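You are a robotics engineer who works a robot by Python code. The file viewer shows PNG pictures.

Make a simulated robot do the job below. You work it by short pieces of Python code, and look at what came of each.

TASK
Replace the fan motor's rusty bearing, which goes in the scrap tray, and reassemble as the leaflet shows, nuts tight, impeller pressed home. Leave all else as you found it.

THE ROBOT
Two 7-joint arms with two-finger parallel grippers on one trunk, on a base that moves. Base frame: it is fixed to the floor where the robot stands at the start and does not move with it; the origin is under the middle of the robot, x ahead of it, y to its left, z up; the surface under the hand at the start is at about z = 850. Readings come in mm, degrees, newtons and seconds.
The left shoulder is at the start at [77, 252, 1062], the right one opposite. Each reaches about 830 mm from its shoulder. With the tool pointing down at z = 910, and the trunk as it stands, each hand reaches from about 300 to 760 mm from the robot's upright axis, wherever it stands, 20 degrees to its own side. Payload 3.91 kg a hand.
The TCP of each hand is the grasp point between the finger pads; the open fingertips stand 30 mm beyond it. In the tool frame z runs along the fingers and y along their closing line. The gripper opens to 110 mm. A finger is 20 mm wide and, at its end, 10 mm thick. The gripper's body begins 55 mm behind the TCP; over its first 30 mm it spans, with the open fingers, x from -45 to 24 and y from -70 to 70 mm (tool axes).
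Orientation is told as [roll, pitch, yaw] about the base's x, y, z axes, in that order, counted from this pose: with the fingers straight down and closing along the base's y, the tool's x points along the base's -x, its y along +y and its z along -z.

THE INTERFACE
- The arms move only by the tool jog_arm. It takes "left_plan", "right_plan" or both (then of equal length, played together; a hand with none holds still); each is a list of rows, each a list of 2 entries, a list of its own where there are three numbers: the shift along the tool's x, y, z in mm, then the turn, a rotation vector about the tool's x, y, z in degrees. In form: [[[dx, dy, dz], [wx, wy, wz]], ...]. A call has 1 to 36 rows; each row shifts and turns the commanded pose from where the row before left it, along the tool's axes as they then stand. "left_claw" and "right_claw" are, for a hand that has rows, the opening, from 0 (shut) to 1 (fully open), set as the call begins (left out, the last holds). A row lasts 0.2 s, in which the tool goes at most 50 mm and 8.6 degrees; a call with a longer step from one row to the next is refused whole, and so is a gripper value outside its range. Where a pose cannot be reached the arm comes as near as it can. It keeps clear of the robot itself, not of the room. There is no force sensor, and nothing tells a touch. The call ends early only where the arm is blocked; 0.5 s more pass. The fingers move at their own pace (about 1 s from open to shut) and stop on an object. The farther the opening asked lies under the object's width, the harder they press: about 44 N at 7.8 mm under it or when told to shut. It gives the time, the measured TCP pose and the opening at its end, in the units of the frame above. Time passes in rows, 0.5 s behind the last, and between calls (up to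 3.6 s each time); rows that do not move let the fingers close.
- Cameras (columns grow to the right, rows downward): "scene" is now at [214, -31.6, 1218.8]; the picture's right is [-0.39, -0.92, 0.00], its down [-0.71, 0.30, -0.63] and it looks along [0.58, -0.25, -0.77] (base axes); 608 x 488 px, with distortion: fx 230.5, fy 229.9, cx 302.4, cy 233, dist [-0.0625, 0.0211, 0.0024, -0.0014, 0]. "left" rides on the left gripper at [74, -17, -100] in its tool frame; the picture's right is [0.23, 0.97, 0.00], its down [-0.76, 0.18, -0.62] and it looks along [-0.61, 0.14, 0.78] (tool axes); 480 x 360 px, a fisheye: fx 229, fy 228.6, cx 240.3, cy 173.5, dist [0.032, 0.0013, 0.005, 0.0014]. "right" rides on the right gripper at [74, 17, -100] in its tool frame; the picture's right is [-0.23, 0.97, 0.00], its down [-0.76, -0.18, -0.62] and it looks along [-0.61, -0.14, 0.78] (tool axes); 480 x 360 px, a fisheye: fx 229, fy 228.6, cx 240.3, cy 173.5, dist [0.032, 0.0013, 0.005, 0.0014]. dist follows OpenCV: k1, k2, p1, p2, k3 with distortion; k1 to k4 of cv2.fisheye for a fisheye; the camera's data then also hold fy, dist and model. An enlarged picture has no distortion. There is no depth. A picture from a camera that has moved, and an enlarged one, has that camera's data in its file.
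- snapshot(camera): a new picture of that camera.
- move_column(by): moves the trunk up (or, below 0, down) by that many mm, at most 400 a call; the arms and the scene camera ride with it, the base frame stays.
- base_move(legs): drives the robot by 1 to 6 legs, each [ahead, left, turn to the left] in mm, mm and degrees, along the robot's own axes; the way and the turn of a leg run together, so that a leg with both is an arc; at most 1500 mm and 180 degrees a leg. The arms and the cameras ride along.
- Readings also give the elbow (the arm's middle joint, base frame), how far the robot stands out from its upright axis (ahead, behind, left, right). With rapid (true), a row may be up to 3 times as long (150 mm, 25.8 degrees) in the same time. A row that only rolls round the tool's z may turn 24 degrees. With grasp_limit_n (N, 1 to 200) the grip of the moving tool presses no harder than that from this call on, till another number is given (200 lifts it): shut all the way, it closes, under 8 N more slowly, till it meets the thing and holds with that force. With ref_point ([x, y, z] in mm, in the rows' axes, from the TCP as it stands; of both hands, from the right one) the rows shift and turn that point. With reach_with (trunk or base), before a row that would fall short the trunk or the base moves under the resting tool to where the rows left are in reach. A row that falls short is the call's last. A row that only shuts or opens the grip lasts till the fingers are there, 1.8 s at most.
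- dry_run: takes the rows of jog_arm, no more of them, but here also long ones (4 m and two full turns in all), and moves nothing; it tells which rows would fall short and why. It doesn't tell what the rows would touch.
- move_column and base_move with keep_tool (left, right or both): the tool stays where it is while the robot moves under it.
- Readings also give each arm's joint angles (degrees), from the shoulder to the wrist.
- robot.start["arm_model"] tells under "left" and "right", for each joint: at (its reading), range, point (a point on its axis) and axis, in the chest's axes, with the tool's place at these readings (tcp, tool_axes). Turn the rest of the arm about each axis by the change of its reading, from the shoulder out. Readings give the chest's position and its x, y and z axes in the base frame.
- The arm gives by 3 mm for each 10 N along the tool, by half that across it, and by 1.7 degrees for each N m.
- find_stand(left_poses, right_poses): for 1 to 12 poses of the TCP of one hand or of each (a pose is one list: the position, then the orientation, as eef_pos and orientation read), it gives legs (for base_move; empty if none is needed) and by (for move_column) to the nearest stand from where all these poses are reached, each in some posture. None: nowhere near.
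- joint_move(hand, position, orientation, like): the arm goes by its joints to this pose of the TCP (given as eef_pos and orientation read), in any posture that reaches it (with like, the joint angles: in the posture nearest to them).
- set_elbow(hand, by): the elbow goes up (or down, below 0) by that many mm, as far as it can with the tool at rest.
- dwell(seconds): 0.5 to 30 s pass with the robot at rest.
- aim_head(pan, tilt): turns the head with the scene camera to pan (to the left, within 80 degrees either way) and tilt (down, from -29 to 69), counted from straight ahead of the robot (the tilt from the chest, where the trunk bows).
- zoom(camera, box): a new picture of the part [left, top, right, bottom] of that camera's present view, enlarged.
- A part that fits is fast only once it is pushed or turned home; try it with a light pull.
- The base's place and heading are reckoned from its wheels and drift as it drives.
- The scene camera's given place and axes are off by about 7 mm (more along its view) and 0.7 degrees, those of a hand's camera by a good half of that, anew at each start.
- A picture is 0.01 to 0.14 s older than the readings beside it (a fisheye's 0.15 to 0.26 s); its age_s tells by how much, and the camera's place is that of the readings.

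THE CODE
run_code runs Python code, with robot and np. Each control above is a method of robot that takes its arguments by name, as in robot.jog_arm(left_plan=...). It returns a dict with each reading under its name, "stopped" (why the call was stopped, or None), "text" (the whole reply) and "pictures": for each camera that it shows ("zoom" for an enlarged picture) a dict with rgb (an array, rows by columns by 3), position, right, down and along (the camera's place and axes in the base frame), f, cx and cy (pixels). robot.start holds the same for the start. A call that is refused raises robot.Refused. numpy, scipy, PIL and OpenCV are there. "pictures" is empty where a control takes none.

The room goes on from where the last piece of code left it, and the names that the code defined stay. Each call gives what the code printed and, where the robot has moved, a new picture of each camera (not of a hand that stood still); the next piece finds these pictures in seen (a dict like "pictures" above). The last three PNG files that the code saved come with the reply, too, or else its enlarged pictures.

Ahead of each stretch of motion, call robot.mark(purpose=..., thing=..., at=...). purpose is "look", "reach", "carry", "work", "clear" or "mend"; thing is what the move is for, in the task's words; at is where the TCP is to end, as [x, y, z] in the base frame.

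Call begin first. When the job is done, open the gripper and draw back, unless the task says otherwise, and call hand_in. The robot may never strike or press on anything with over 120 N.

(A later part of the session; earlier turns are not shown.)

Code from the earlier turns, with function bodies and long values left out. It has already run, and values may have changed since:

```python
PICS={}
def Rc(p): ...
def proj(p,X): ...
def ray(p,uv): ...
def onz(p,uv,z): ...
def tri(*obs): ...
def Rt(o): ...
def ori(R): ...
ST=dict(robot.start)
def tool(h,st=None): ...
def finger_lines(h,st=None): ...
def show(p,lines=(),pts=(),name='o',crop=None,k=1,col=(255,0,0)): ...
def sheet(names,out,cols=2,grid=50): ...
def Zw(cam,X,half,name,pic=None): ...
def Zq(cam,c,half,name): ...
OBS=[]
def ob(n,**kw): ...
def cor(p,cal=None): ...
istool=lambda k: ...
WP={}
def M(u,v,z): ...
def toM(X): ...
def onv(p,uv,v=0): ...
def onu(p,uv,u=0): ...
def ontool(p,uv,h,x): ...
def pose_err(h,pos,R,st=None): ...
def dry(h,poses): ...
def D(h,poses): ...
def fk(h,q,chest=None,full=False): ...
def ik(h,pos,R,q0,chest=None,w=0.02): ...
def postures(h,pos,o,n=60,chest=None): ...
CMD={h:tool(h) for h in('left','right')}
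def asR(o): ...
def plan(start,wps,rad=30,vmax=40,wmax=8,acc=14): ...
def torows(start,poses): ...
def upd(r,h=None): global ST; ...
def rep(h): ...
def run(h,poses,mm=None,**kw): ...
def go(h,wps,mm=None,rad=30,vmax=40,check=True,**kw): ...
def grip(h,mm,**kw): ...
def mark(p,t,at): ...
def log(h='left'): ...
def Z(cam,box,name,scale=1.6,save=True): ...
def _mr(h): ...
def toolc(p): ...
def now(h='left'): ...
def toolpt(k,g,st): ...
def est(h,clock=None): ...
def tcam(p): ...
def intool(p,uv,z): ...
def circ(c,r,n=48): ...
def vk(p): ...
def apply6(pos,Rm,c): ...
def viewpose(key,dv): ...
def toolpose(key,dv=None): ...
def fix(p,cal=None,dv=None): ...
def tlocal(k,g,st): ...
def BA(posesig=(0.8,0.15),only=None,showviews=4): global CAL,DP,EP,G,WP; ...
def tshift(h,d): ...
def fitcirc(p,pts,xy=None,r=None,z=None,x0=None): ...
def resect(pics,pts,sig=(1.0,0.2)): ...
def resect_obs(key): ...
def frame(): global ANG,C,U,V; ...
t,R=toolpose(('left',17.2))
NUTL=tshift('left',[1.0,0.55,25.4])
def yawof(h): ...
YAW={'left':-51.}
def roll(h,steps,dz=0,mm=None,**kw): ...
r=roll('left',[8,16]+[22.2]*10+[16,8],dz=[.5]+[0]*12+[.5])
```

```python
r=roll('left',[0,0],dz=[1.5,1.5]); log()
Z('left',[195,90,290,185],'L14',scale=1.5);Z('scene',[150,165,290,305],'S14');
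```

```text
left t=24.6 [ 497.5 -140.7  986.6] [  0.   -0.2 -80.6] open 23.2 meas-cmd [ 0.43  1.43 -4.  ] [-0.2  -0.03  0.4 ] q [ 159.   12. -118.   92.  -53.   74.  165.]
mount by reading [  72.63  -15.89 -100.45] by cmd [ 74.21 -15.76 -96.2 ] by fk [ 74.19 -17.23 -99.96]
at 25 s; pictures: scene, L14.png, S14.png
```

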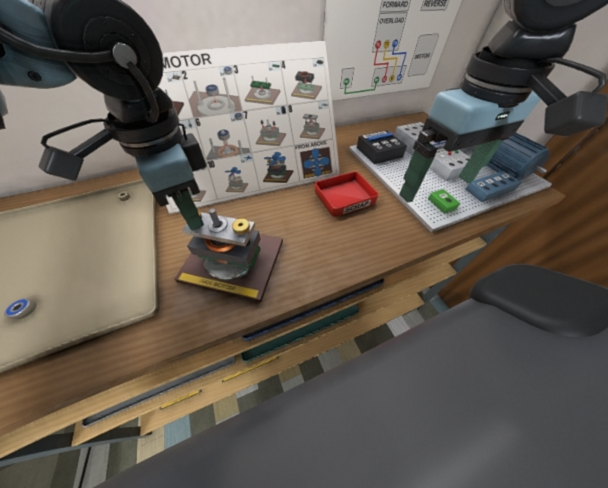

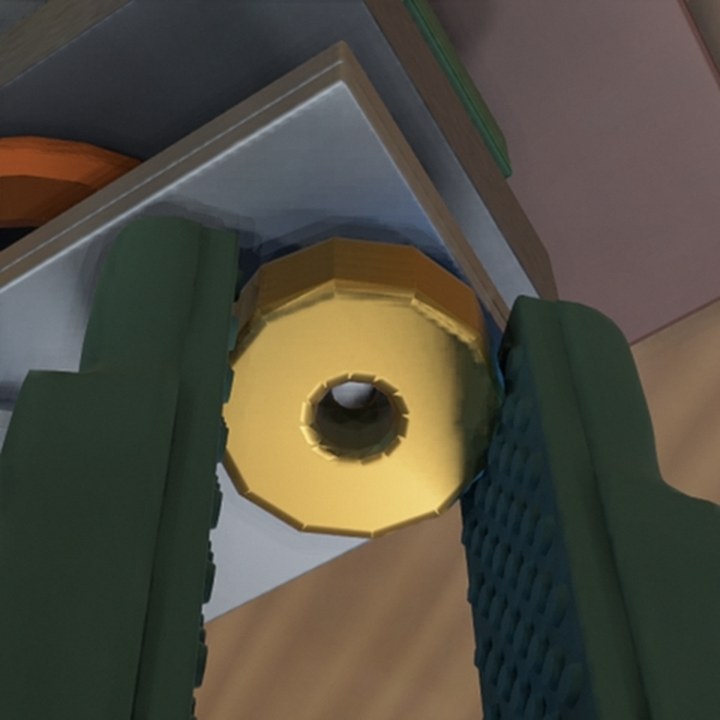

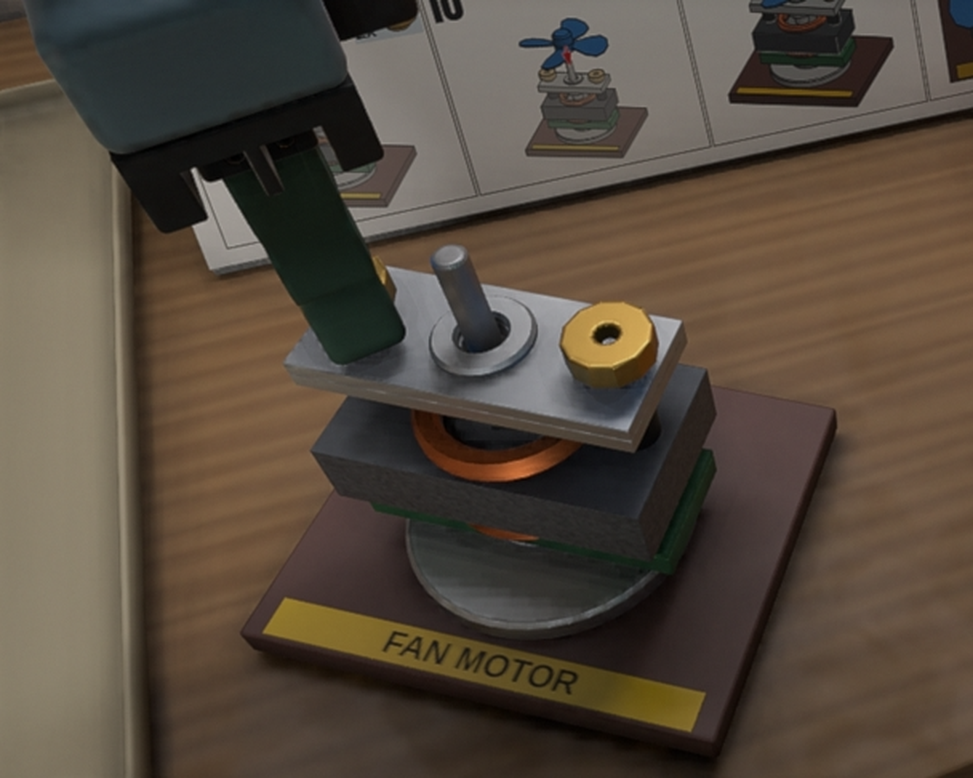

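```python
def back(h,deg,dz=0,mm=33):
    run(h,[(CMD[h][0]+[0,0,dz],CMD[h][1])],mm=mm) 
    s=np.sign(deg); n=int(np.ceil((abs(deg)-12)/23.9))
    return roll(h,[s*(abs(deg)-12)/n]*n+[s*12])
def stroke(h,deg,rise,pull=0):
    s=np.sign(deg); mid=abs(deg)-8*3; n=int(np.ceil(mid/23.9)); a=n//2
    return roll(h,[s*8]+[s*mid/n]*a+[s*8]+[s*mid/n]*(n-a)+[s*8],dz=[rise*.25]+[0]*a+[rise*.5]+[0]*(n-a)+[rise*.25+pull])
mark('work','left nut',CMD['left'][0])
back('left',-330,dz=-2.9)
Z('left',[195,90,290,185],'L15',scale=1.5)
grip('left',0)
stroke('left',330,1.3,pull=2); log()
Z('left',[195,90,290,185],'L16',scale=1.5);Z('scene',[150,165,290,305],'S16');
```

```text
left t=25.4 [ 497.7 -141.   986.9] [  0.   -0.2 -80.6] open 33.4 meas-cmd [ 0.63  1.13 -0.8 ] [-0.2  -0.03  0.4 ] q [ 159.   12. -118.   92.  -53.   74.  165.]
left t=29.0 [ 497.3 -141.1  986.5] [ -0.1   0.  -50.9] open 33.4 meas-cmd [ 0.23  1.03 -1.2 ] [-0.06  0.08  0.1 ] q [ 133.   16.  -83.   92.  -80.   99. -154.]
left t=29.5 [ 497.6 -141.1  986.5] [  0.    0.  -50.4] open 24.1 meas-cmd [ 0.53  1.03 -1.2 ] [0.  0.  0.6] q [ 133.   16.  -83.   92.  -80.   99. -154.]
left t=33.1 [ 498.8 -141.7  989.4] [  0.    0.1 -80.4] open 24.1 meas-cmd [ 1.73  0.43 -1.6 ] [0.1  0.02 0.6 ] q [ 158.   12. -116.   92.  -54.   74.  166.]
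mount by reading [ 74.55 -17.03 -97.47] by cmd [ 74.35 -16.04 -96.  ] by fk [ 75.09 -15.68 -97.43]
at 33 s; pictures: scene, L15.png, L16.png, S16.png
```

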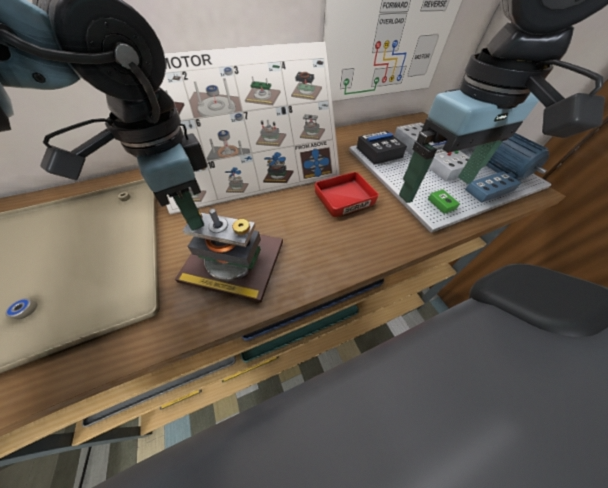

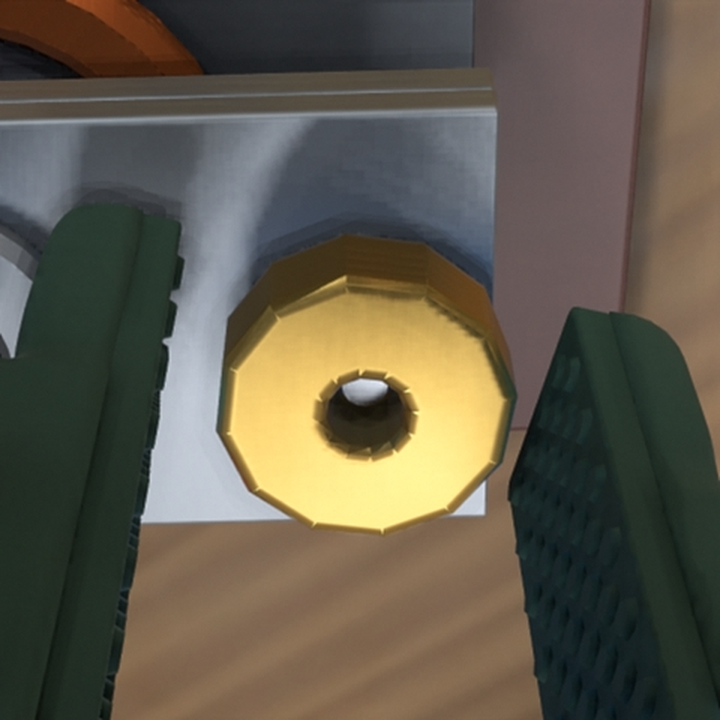

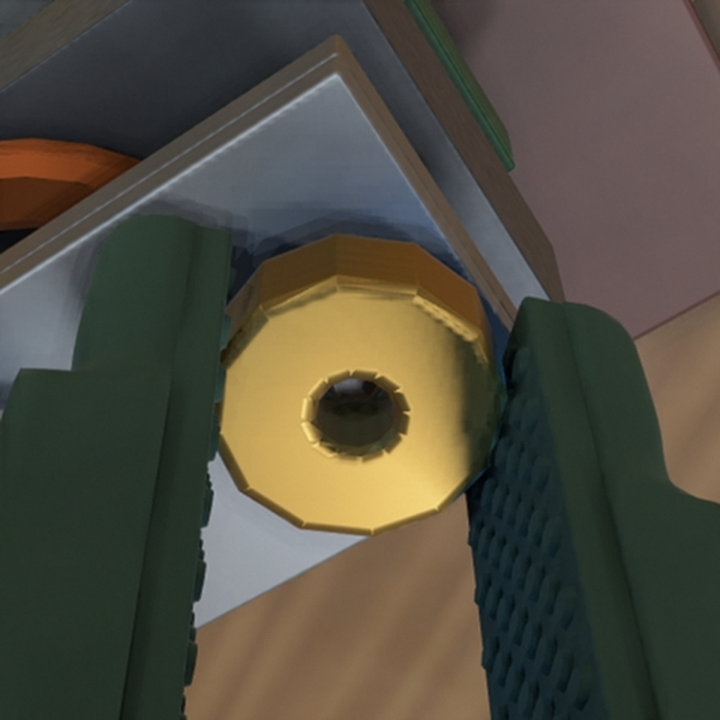

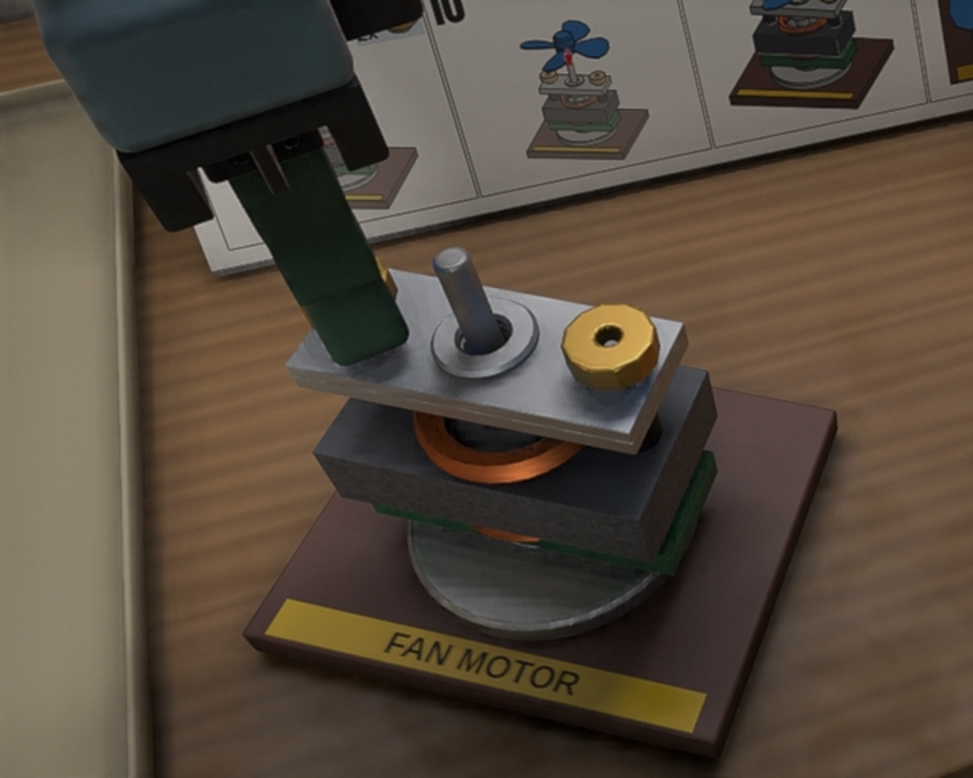

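```python
r=roll('left',[0],dz=[2.5]); log()
Z('left',[195,90,290,185],'L17',scale=1.5);
```

```text
left t=33.5 [ 498.8 -141.7  989.4] [  0.    0.1 -80.5] open 24.1 meas-cmd [ 1.73  0.43 -4.1 ] [0.1  0.02 0.5 ] q [ 158.   12. -116.   92.  -54.   74.  165.]
mount by reading [ 74.52 -17.16 -97.47] by cmd [ 74.35 -16.04 -93.5 ] by fk [ 75.3  -15.48 -97.7 ]
at 34 s; pictures: scene, L17.png
```

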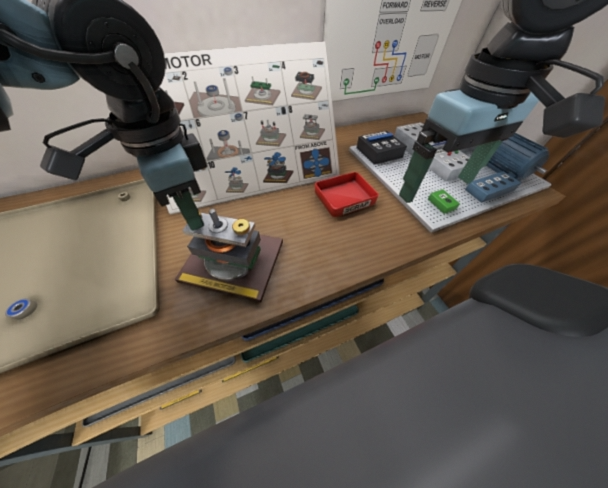

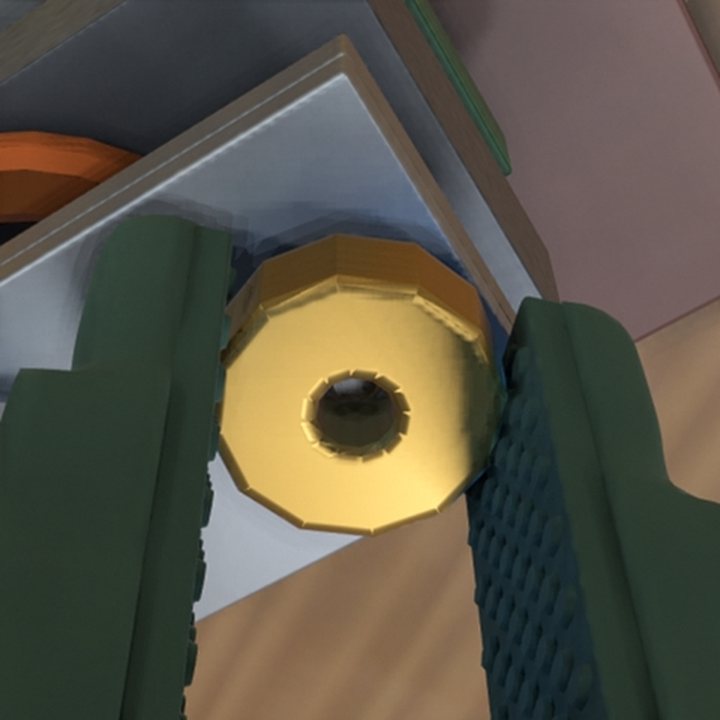

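```python
back('left',-330,dz=-3.6)
grip('left',0)
stroke('left',330,2.0,pull=3); log()
Z('left',[195,90,290,185],'L18',scale=1.5);Z('scene',[150,165,290,305],'S18');
```

```text
left t=34.3 [ 498.7 -143.5  990.9] [  0.    0.1 -80.5] open 33.2 meas-cmd [ 1.63 -1.37  1.  ] [0.1  0.02 0.5 ] q [ 158.   12. -116.   91.  -54.   75.  165.]
left t=37.9 [ 499.  -142.6  989.9] [  0.2   0.1 -50.4] open 33.2 meas-cmd [ 1.93 -0.47 -0.  ] [ 0.2  -0.09  0.6 ] q [ 132.   16.  -83.   91.  -80.  100. -154.]
left t=38.4 [ 498.9 -142.7  990. ] [  0.1   0.  -50.6] open 24.5 meas-cmd [ 1.83 -0.57  0.1 ] [ 0.06 -0.08  0.4 ] q [ 132.   16.  -83.   91.  -80.  100. -154.]
left t=42.0 [ 497.8 -142.2  991.5] [  0.   -0.2 -80.6] open 24.5 meas-cmd [ 0.73 -0.07 -3.4 ] [-0.2  -0.03  0.4 ] q [ 158.   12. -116.   91.  -54.   75.  166.]
mount by reading [ 72.83 -16.47 -98.75] by cmd [ 72.87 -16.27 -95.1 ] by fk [ 74.3  -17.49 -98.86]
at 42 s; pictures: scene, L18.png, S18.png
```

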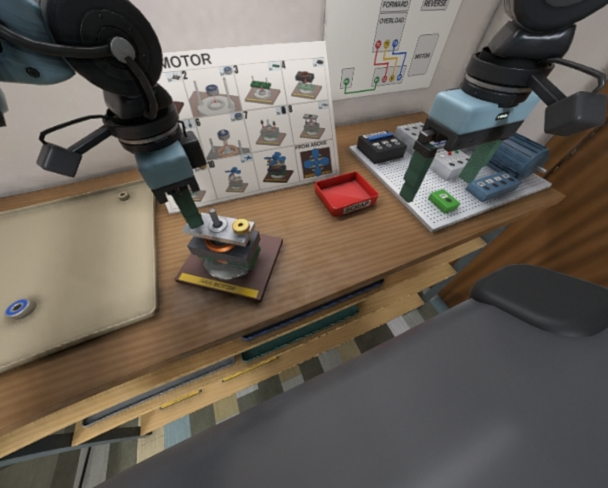

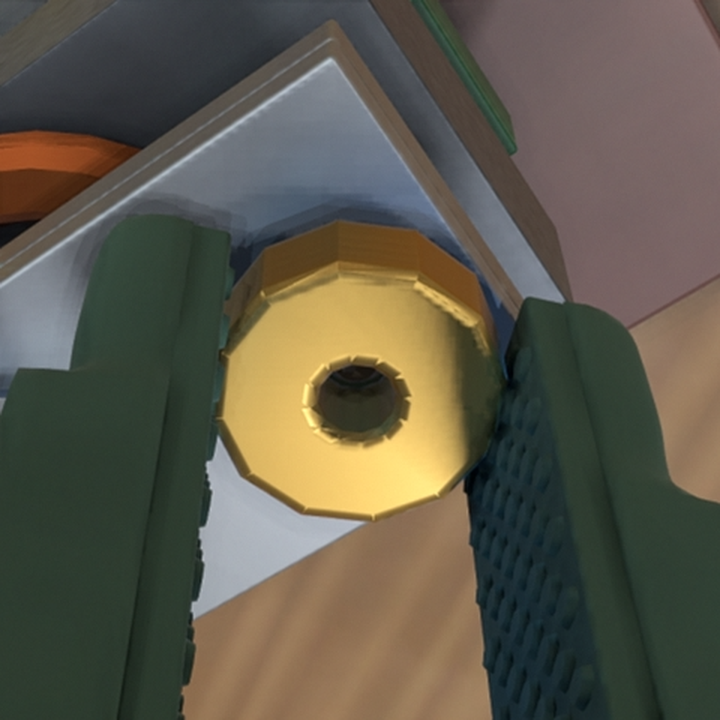

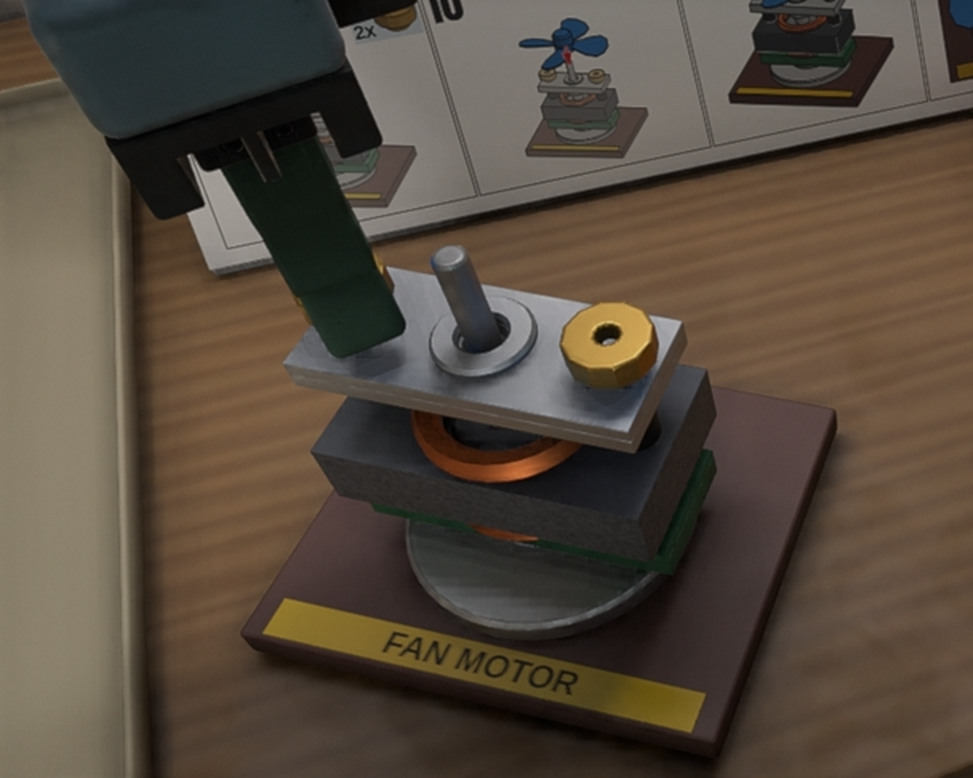

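```python
back('left',-330,dz=-4.6)
grip('left',0); z0=ST['left_eef_pos'][2]
stroke('left',330,1.4,pull=3.5); log(); print('rise',ST['left_eef_pos'][2]-z0)
Z('left',[195,90,290,185],'L19',scale=1.5);Z('scene',[150,165,290,305],'S19');
```

```text
left t=42.7 [ 499.8 -143.7  991.5] [  0.   -0.3 -80.6] open 33.0 meas-cmd [ 2.73 -1.57  1.2 ] [-0.3  -0.05  0.4 ] q [ 158.   12. -116.   91.  -54.   75.  165.]
left t=46.3 [ 498.2 -142.9  990.1] [ -0.1  -0.1 -50.8] open 33.0 meas-cmd [ 1.13 -0.77 -0.2 ] [-0.14  0.01  0.2 ] q [ 132.   16.  -83.   91.  -80.  100. -154.]
left t=46.8 [ 498.4 -142.6  989.9] [  0.1  -0.1 -50.4] open 23.0 meas-cmd [ 1.33 -0.47 -0.4 ] [-0.01 -0.14  0.6 ] q [ 132.   16.  -83.   91.  -80.  100. -154.]
left t=50.4 [ 497.7 -142.1  992. ] [ -0.1  -0.1 -80.3] open 23.0 meas-cmd [ 0.63  0.03 -3.2 ] [-0.11  0.08  0.7 ] q [ 158.   12. -115.   91.  -55.   76.  166.]
mount by reading [ 73.3  -16.32 -98.4 ] by cmd [ 73.2  -16.42 -95.1 ] by fk [ 74.07 -17.14 -99.02]
rise 2.1000000000000227
at 50 s; pictures: scene, L19.png, S19.png
```

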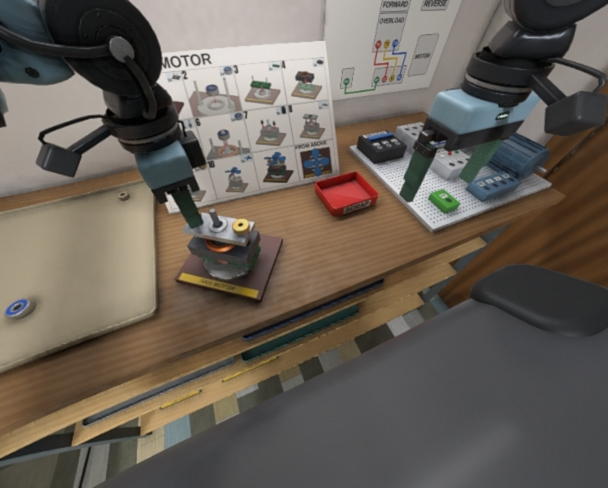

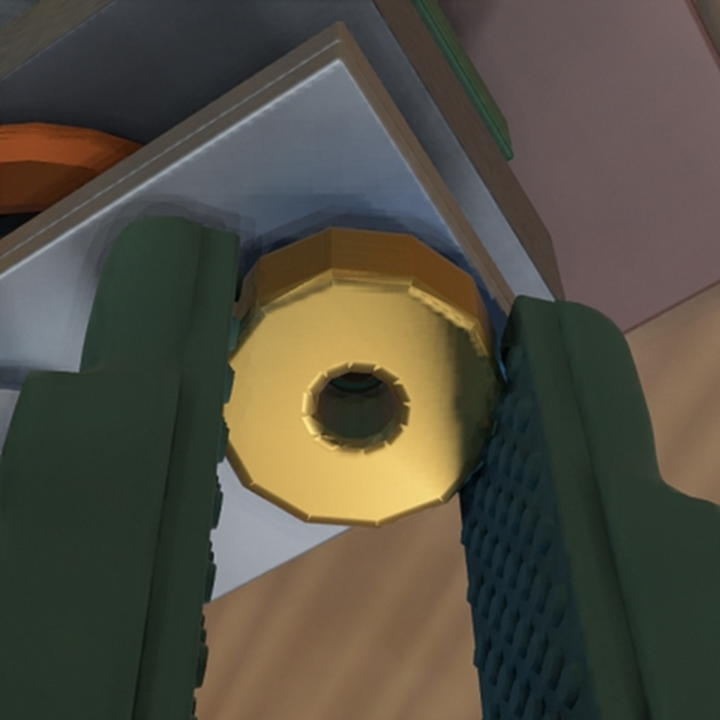

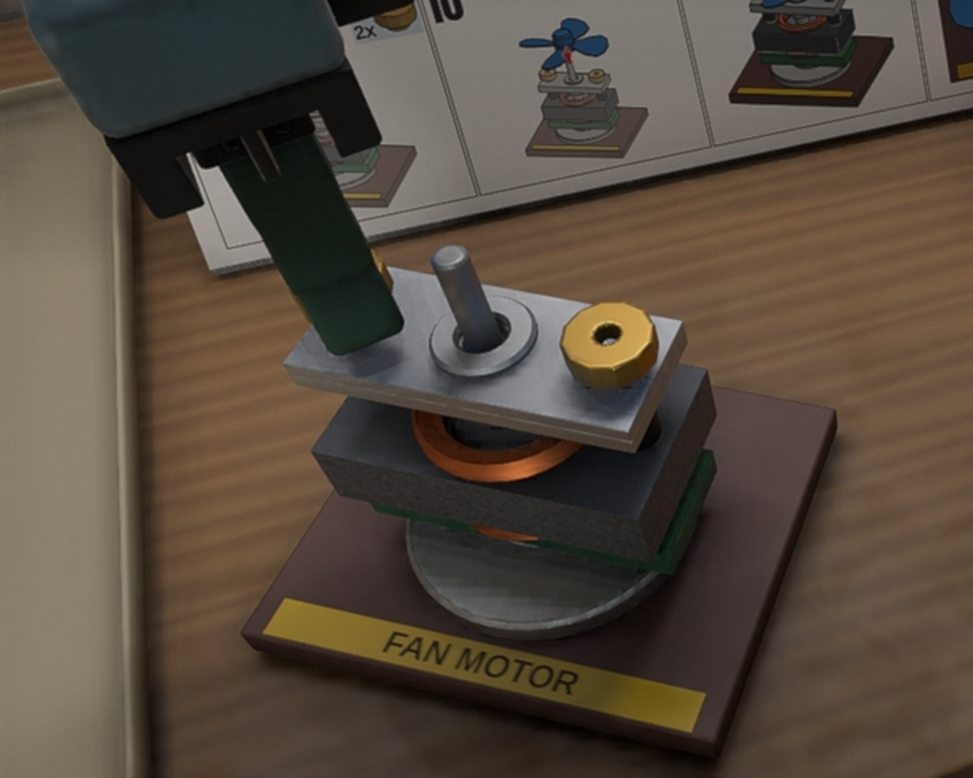

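```python
back('left',-330,dz=-3.5)
Z('left',[195,90,290,185],'L20a',scale=1.5)
grip('left',0); z0=ST['left_eef_pos'][2]
stroke('left',330,1.4,pull=3.5); log(); print('rise',ST['left_eef_pos'][2]-z0)
Z('left',[195,90,290,185],'L20',scale=1.5);Z('scene',[150,165,290,305],'S20');
```

```text
left t=51.2 [ 497.4 -142.   992.2] [  0.   -0.2 -80.3] open 32.8 meas-cmd [0.33 0.13 0.5 ] [-0.2  -0.03  0.7 ] q [ 158.   12. -115.   91.  -55.   75.  166.]
left t=54.8 [ 497.6 -142.4  991.8] [ -0.1   0.  -50.5] open 32.8 meas-cmd [ 0.53 -0.27  0.1 ] [-0.06  0.08  0.5 ] q [ 132.   16.  -82.   91.  -80.  100. -154.]
left t=55.3 [ 498.  -142.3  991.8] [  0.   -0.1 -50.5] open 24.7 meas-cmd [ 0.93 -0.17  0.1 ] [-0.08 -0.06  0.5 ] q [ 132.   16.  -82.   91.  -80.  100. -154.]
left t=58.9 [ 498.4 -142.2  996.6] [  0.1  -0.3 -80.3] open 24.7 meas-cmd [ 1.33 -0.07 -0.  ] [-0.28 -0.15  0.7 ] q [ 157.   13. -114.   91.  -55.   76.  166.]
mount by reading [ 73.97 -16.62 -99.42] by cmd [ 74.  -16.4 -99. ] by fk [  75.23  -17.19 -100.11]
rise 4.800000000000068
at 59 s; pictures: scene, left, L20a.png, L20.png, S20.png
```

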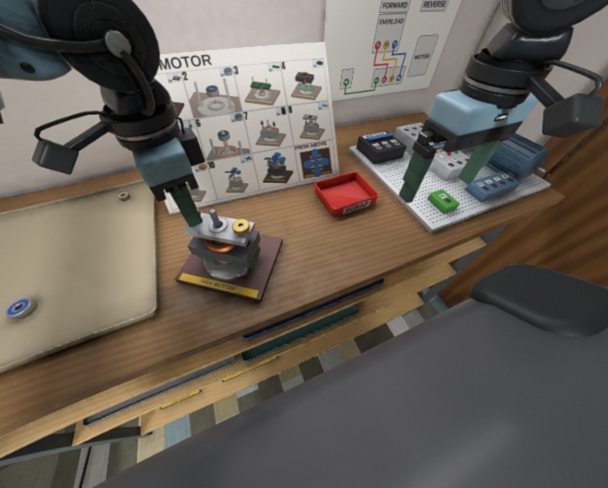

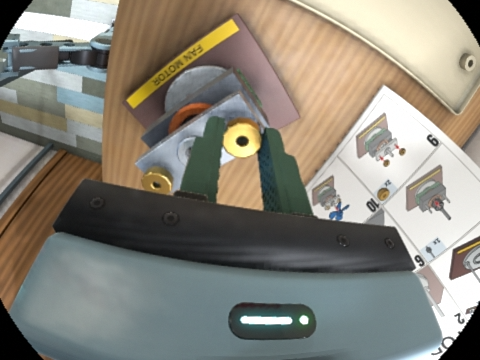

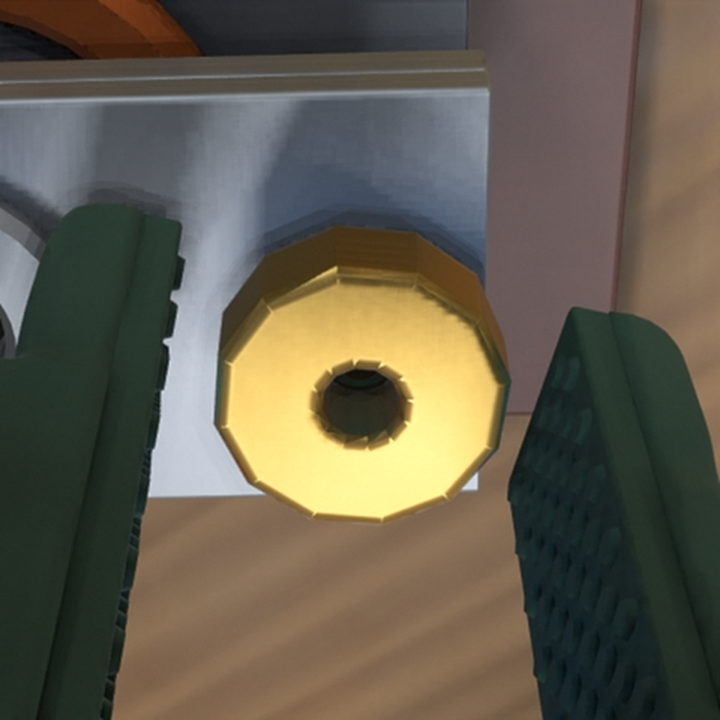

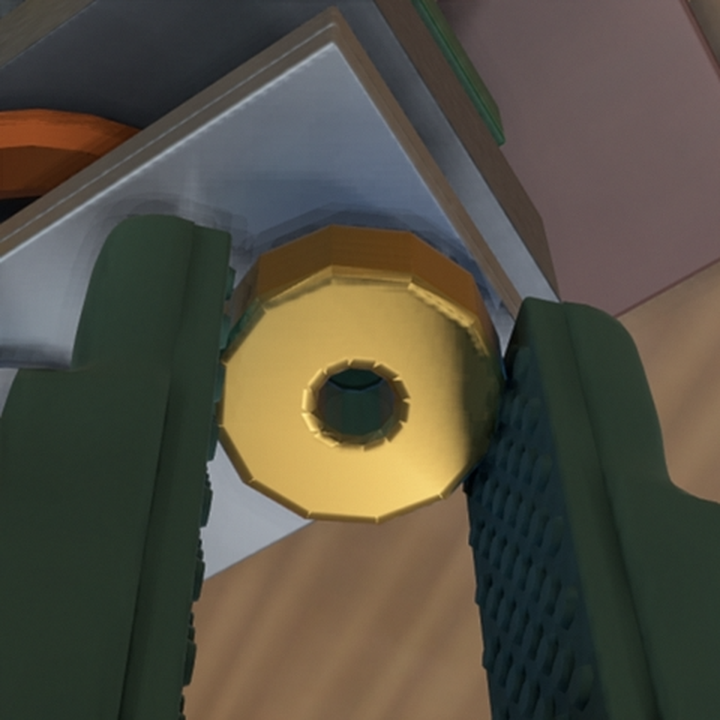

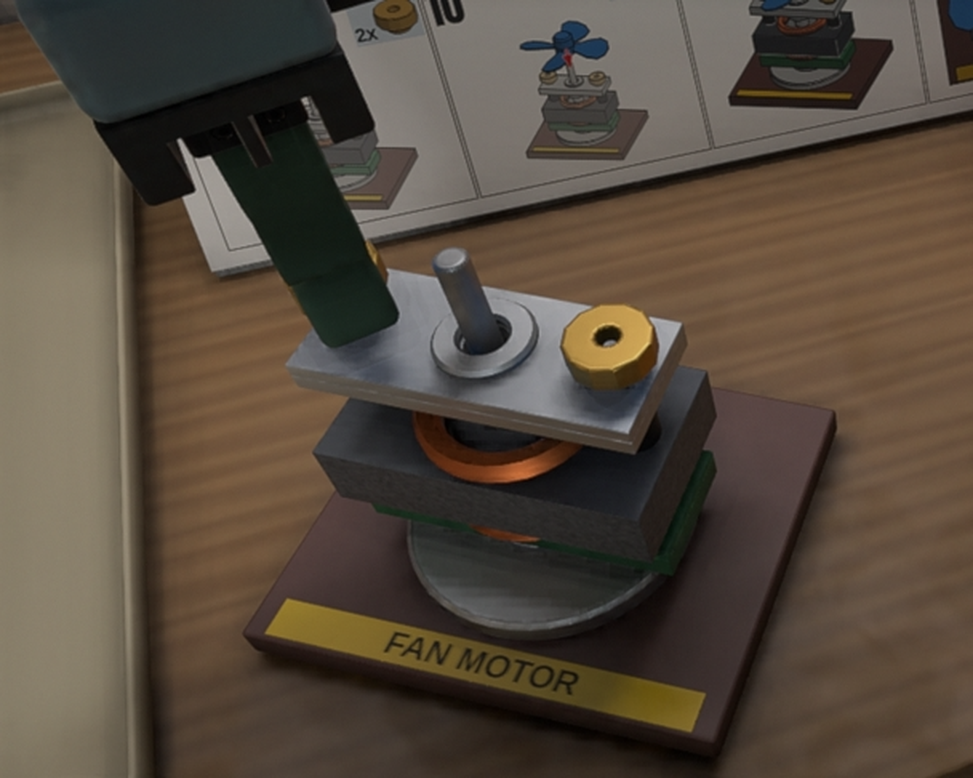

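```python
FLOOR=853.2
e=intool(PICS['L20'],(356,404),21.7); print(e)
NL_PARK=np.array([470,25,FLOOR+36.0])
p0=CMD['left'][0].copy()
mark('carry','left nut',NL_PARK)
go('left',[(p0+[0,0,14],279,7),(p0+[0,10,35],255),([*NL_PARK[:2],990],150),(NL_PARK+[0,0,10],114),(NL_PARK,114,5)],rad=[0,15,45,0]); YAW['left']=114.
Z('left',[195,90,290,185],'L21a',scale=1.5)
mark('clear','left nut',NL_PARK)
grip('left',34)
Z('left',[195,90,290,185],'L21',scale=1.5);Z('scene',[175,195,265,267],'S21',scale=2)
```

```text
[ 0.48 -0.07 21.7 ]
left t=64.7 [468.5  24.1 889.5] [  0.1   0.1 114.7] open 24.7 meas-cmd [-1.5 -0.9  0.3] [-0.13  0.05  0.7 ] q [ 134.   46. -100.  115.  -84.   84.    3.]
left t=65.3 [469.7  23.6 888. ] [  0.1   0.1 114.7] open 34.4 meas-cmd [-0.3 -1.4 -1.2] [-0.13  0.05  0.7 ] q [ 133.   46. -100.  115.  -84.   84.    3.]
at 65 s; pictures: scene, left, L21a.png, L21.png, S21.png
```

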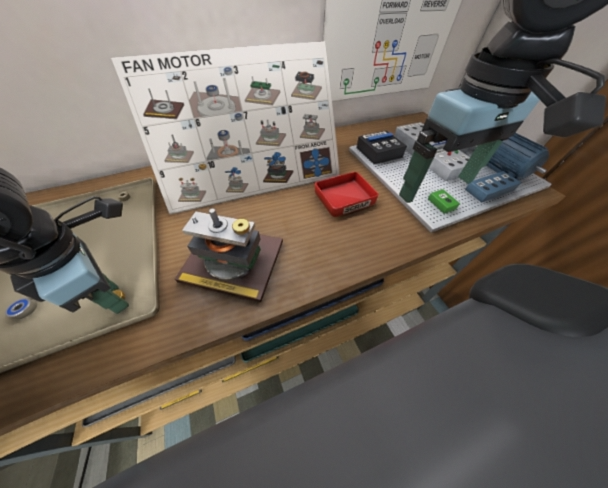

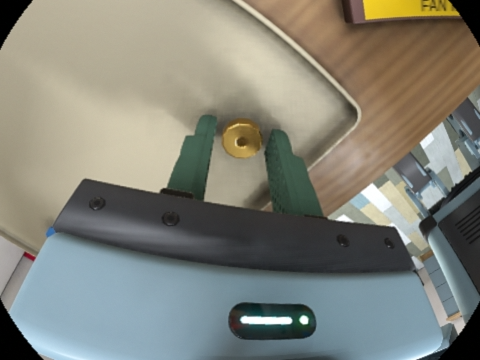

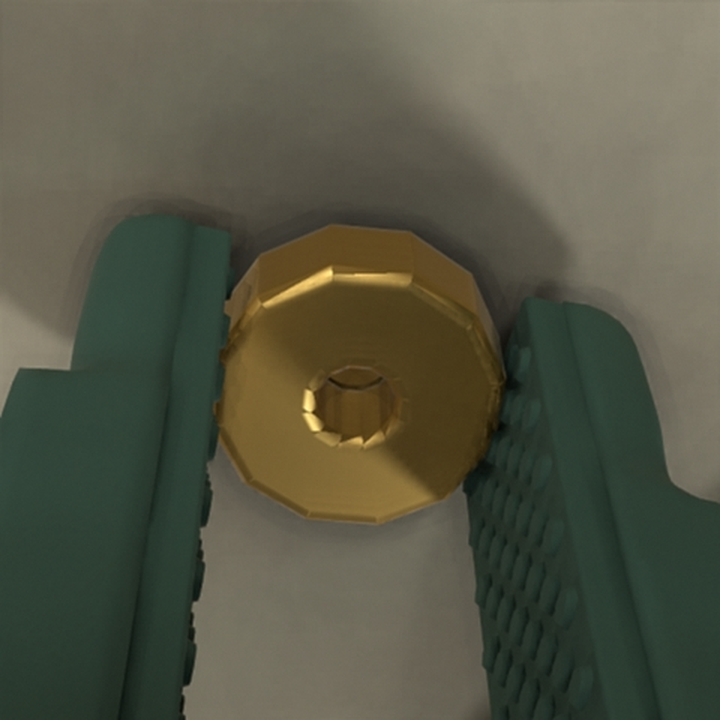

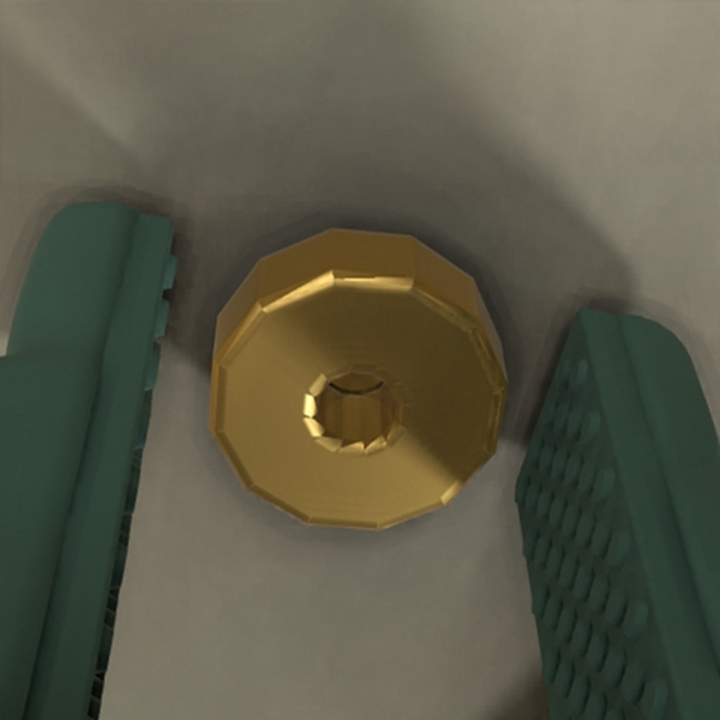

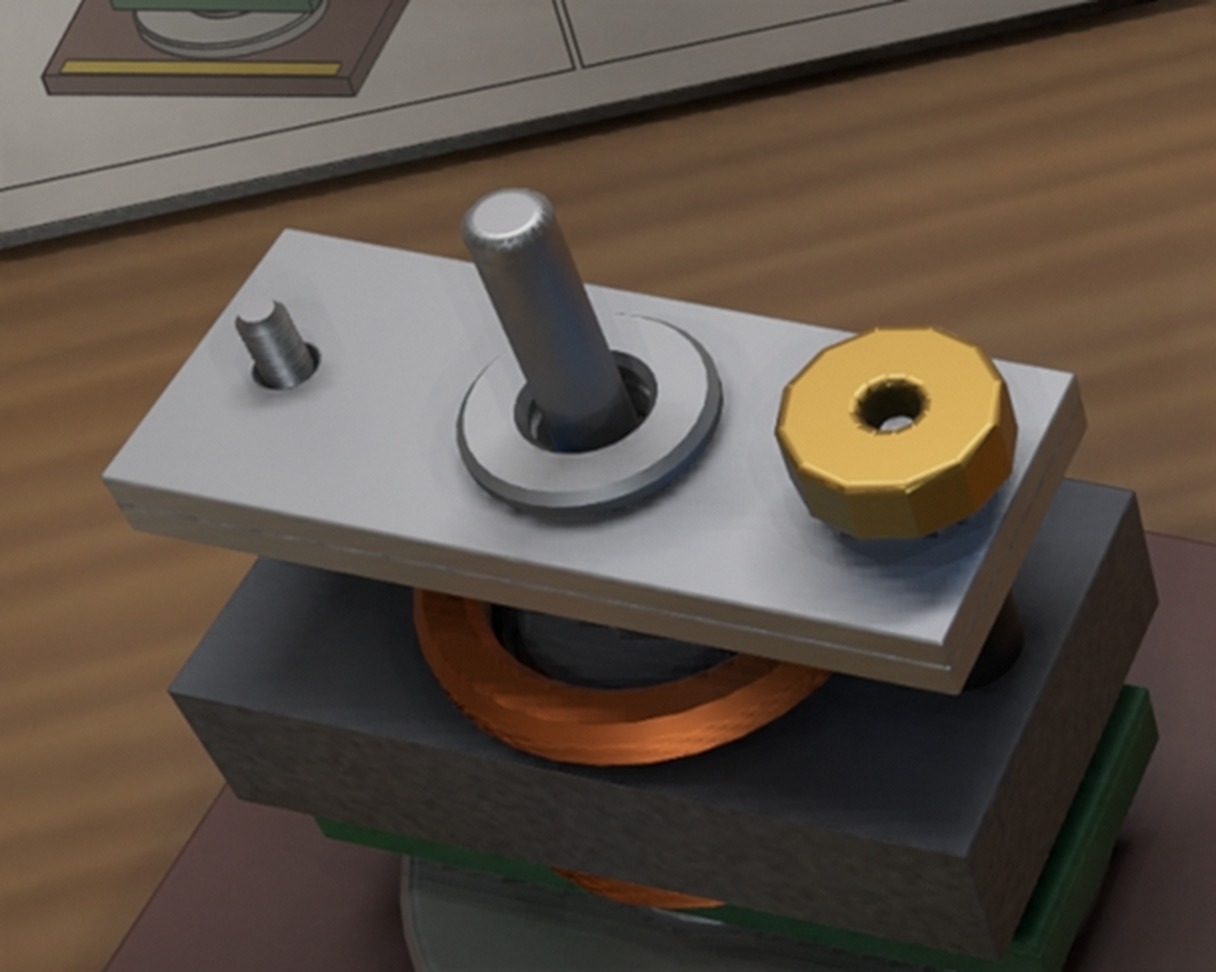

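```python
FLOOR=853.8
hov=NUTL-79.8*U+[0,0,25.4]
mark('reach','right nut',hov)
go('left',[(NL_PARK+[0,0,25],114),([*NL_PARK[:2],1000],80),(hov+[0,60,35],-20),(hov+[0,0,25],-51),(hov,-51,15)],rad=[0,50,30,12]); YAW['left']=-51.; log()
Z('left',[185,10,365,160],'L22',scale=2.2)
print(robot.dry_run(left_plan=[[[0,0,25.4],[0,0,0]]]+[[[0,0,0],[0,0,-22]]]*15)['text'])
```

```text
left t=71.0 [ 451.2 -208.8 1011.7] [  0.1   0.2 -50.2] open 34.4 meas-cmd [ 0.8  -1.94 -0.3 ] [0.22 0.05 0.8 ] q [ 138.    7.  -84.   90.  -75.   98. -145.]
mount by reading [  74.03  -14.84 -100.17] by cmd [  71.45  -16.64 -100.1 ] by fk [  73.89  -16.97 -100.24]
every row is in reach
at 71 s; pictures: scene, left, L22.png
```

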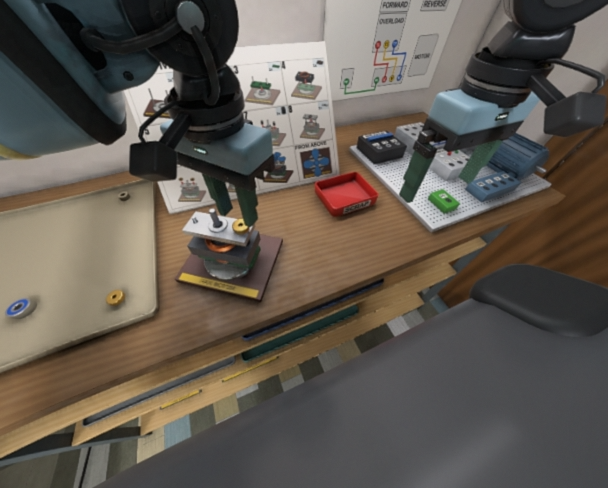

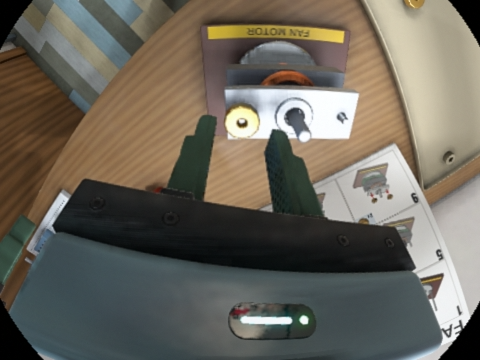

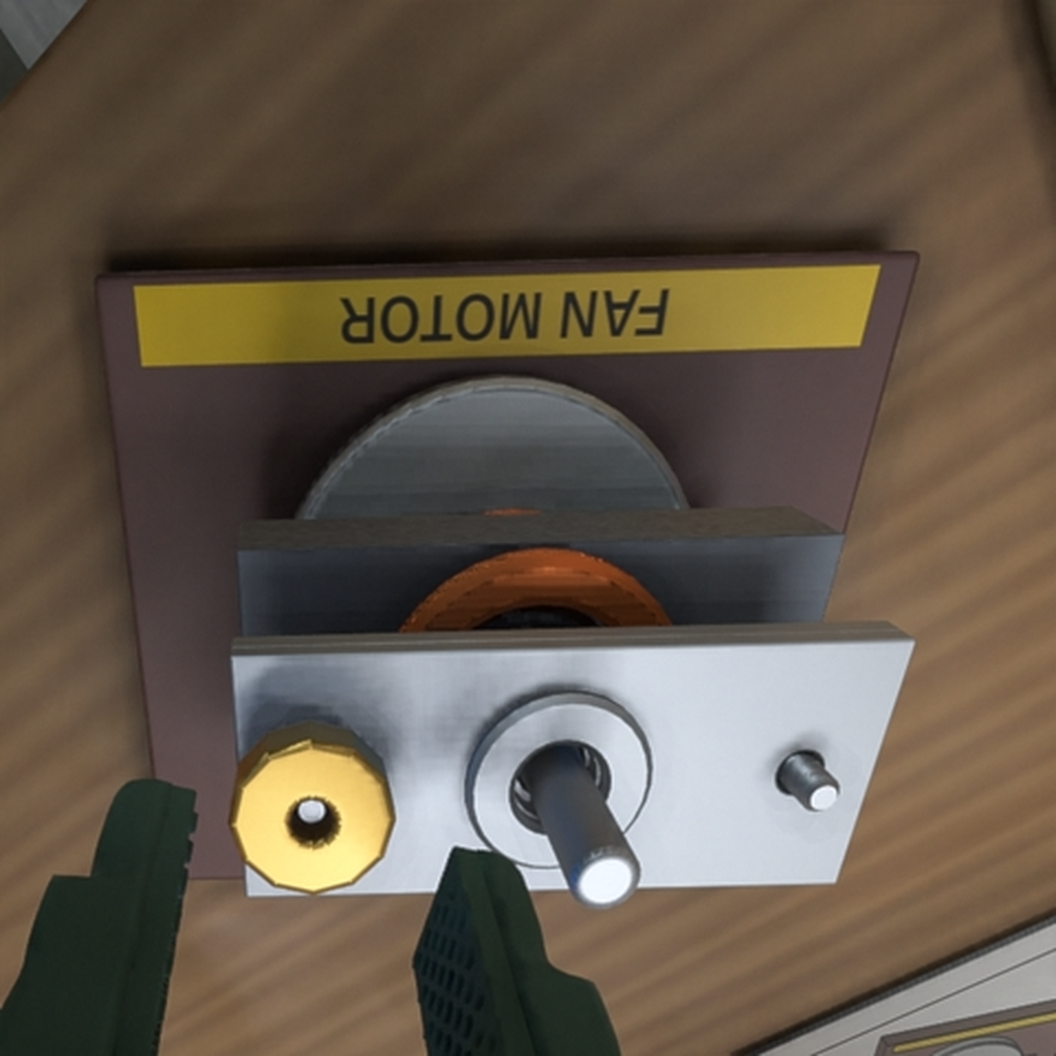

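```python
def loc(name,sig=(1.5,0.4),**kw):
    """hand pose from landmarks in one picture"""
    pts=[(name,np.array(uv[:2],float),WP[k],uv[2] if len(uv)>2 else 1.5) for k,uv in kw.items()]
    dv,e=resect(None,pts,sig); key=vk(PICS[name])
    if key[0]=='scene': print('scene fit',dv,e); return
    t,R=toolpose(key); print('tool',t,ori(R),'motor frame',toM(t),'fit %.1f'%e,'tool-cmd',t-CMD[key[0]][0]); return t,R
t,R=loc('L22',labNR=(133,286),labFR=(142,367),labNL=(881,264),labFL=(862,346),nutR=(313,822),plFRt=(231,656),plFLt=(915,641),stFRt=(237,550,3),stFLt=(845,534,3),plBRt=(246,896))
e=R.T@(WP['nutR']-t); print('nut in tool',e)
q=fix(PICS['L22']); print('stud tip',onv(q,(824,797)),'shaft',onv(q,(606,881)))
assert np.hypot(*e[:2])<2.5 and abs(e[2]-45.9)<2
NUTR=tshift('left',[e[0],e[1],e[2]-20.5]); print(NUTR)
mark('reach','right nut',NUTR)
go('left',[(NUTR,-51)],vmax=12)
grip('left',0)
Z('left',[195,90,290,185],'L23',scale=1.5,save=False)
mark('work','right nut',NUTR)
roll('left',[3,6,8,14]+[22.82]*6+[8]+[22.82]*6+[9.16,8],dz=[0,.2,.3,0]+[0]*6+[.5]+[0]*7+[.3])
Z('left',[195,90,290,185],'L24',scale=1.5);Z('scene',[150,165,290,305],'S24');print(YAW)
```

```text
tool [ 452.43 -208.1  1011.53] [  0.07   0.22 -50.25] motor frame [ -40.31    1.51 1011.53] fit 1.4 tool-cmd [ 2.03 -1.24 -0.47]
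nut in tool [ 1.43 -0.04 45.83]
stud tip [ 39.88  -0.   961.33] shaft [  0.15   0.   986.29]
[ 449.46 -205.77  986.67]
left t=72.1 [ 449.9 -207.3  987.6] [  0.1   0.1 -50.2] open 34.4 meas-cmd [ 0.44 -1.53  0.93] [ 0.14 -0.01  0.8 ] q [ 135.    8.  -85.   93.  -77.   96. -144.]
left t=72.6 [ 449.9 -207.2  987.6] [  0.2   0.1 -50.2] open 23.8 meas-cmd [ 0.44 -1.43  0.93] [ 0.2  -0.09  0.8 ] q [ 135.    8.  -85.   93.  -77.   96. -144.]
left t=76.9 [ 450.9 -206.3  987.1] [  0.1  -0.3 -80.4] open 23.2 meas-cmd [ 1.44 -0.53 -0.87] [-0.28 -0.15  0.6 ] q [ 166.    1. -120.   93.  -44.   67.  169.]
{'left': 279.0}
at 77 s; pictures: scene, left, L24.png, S24.png
```

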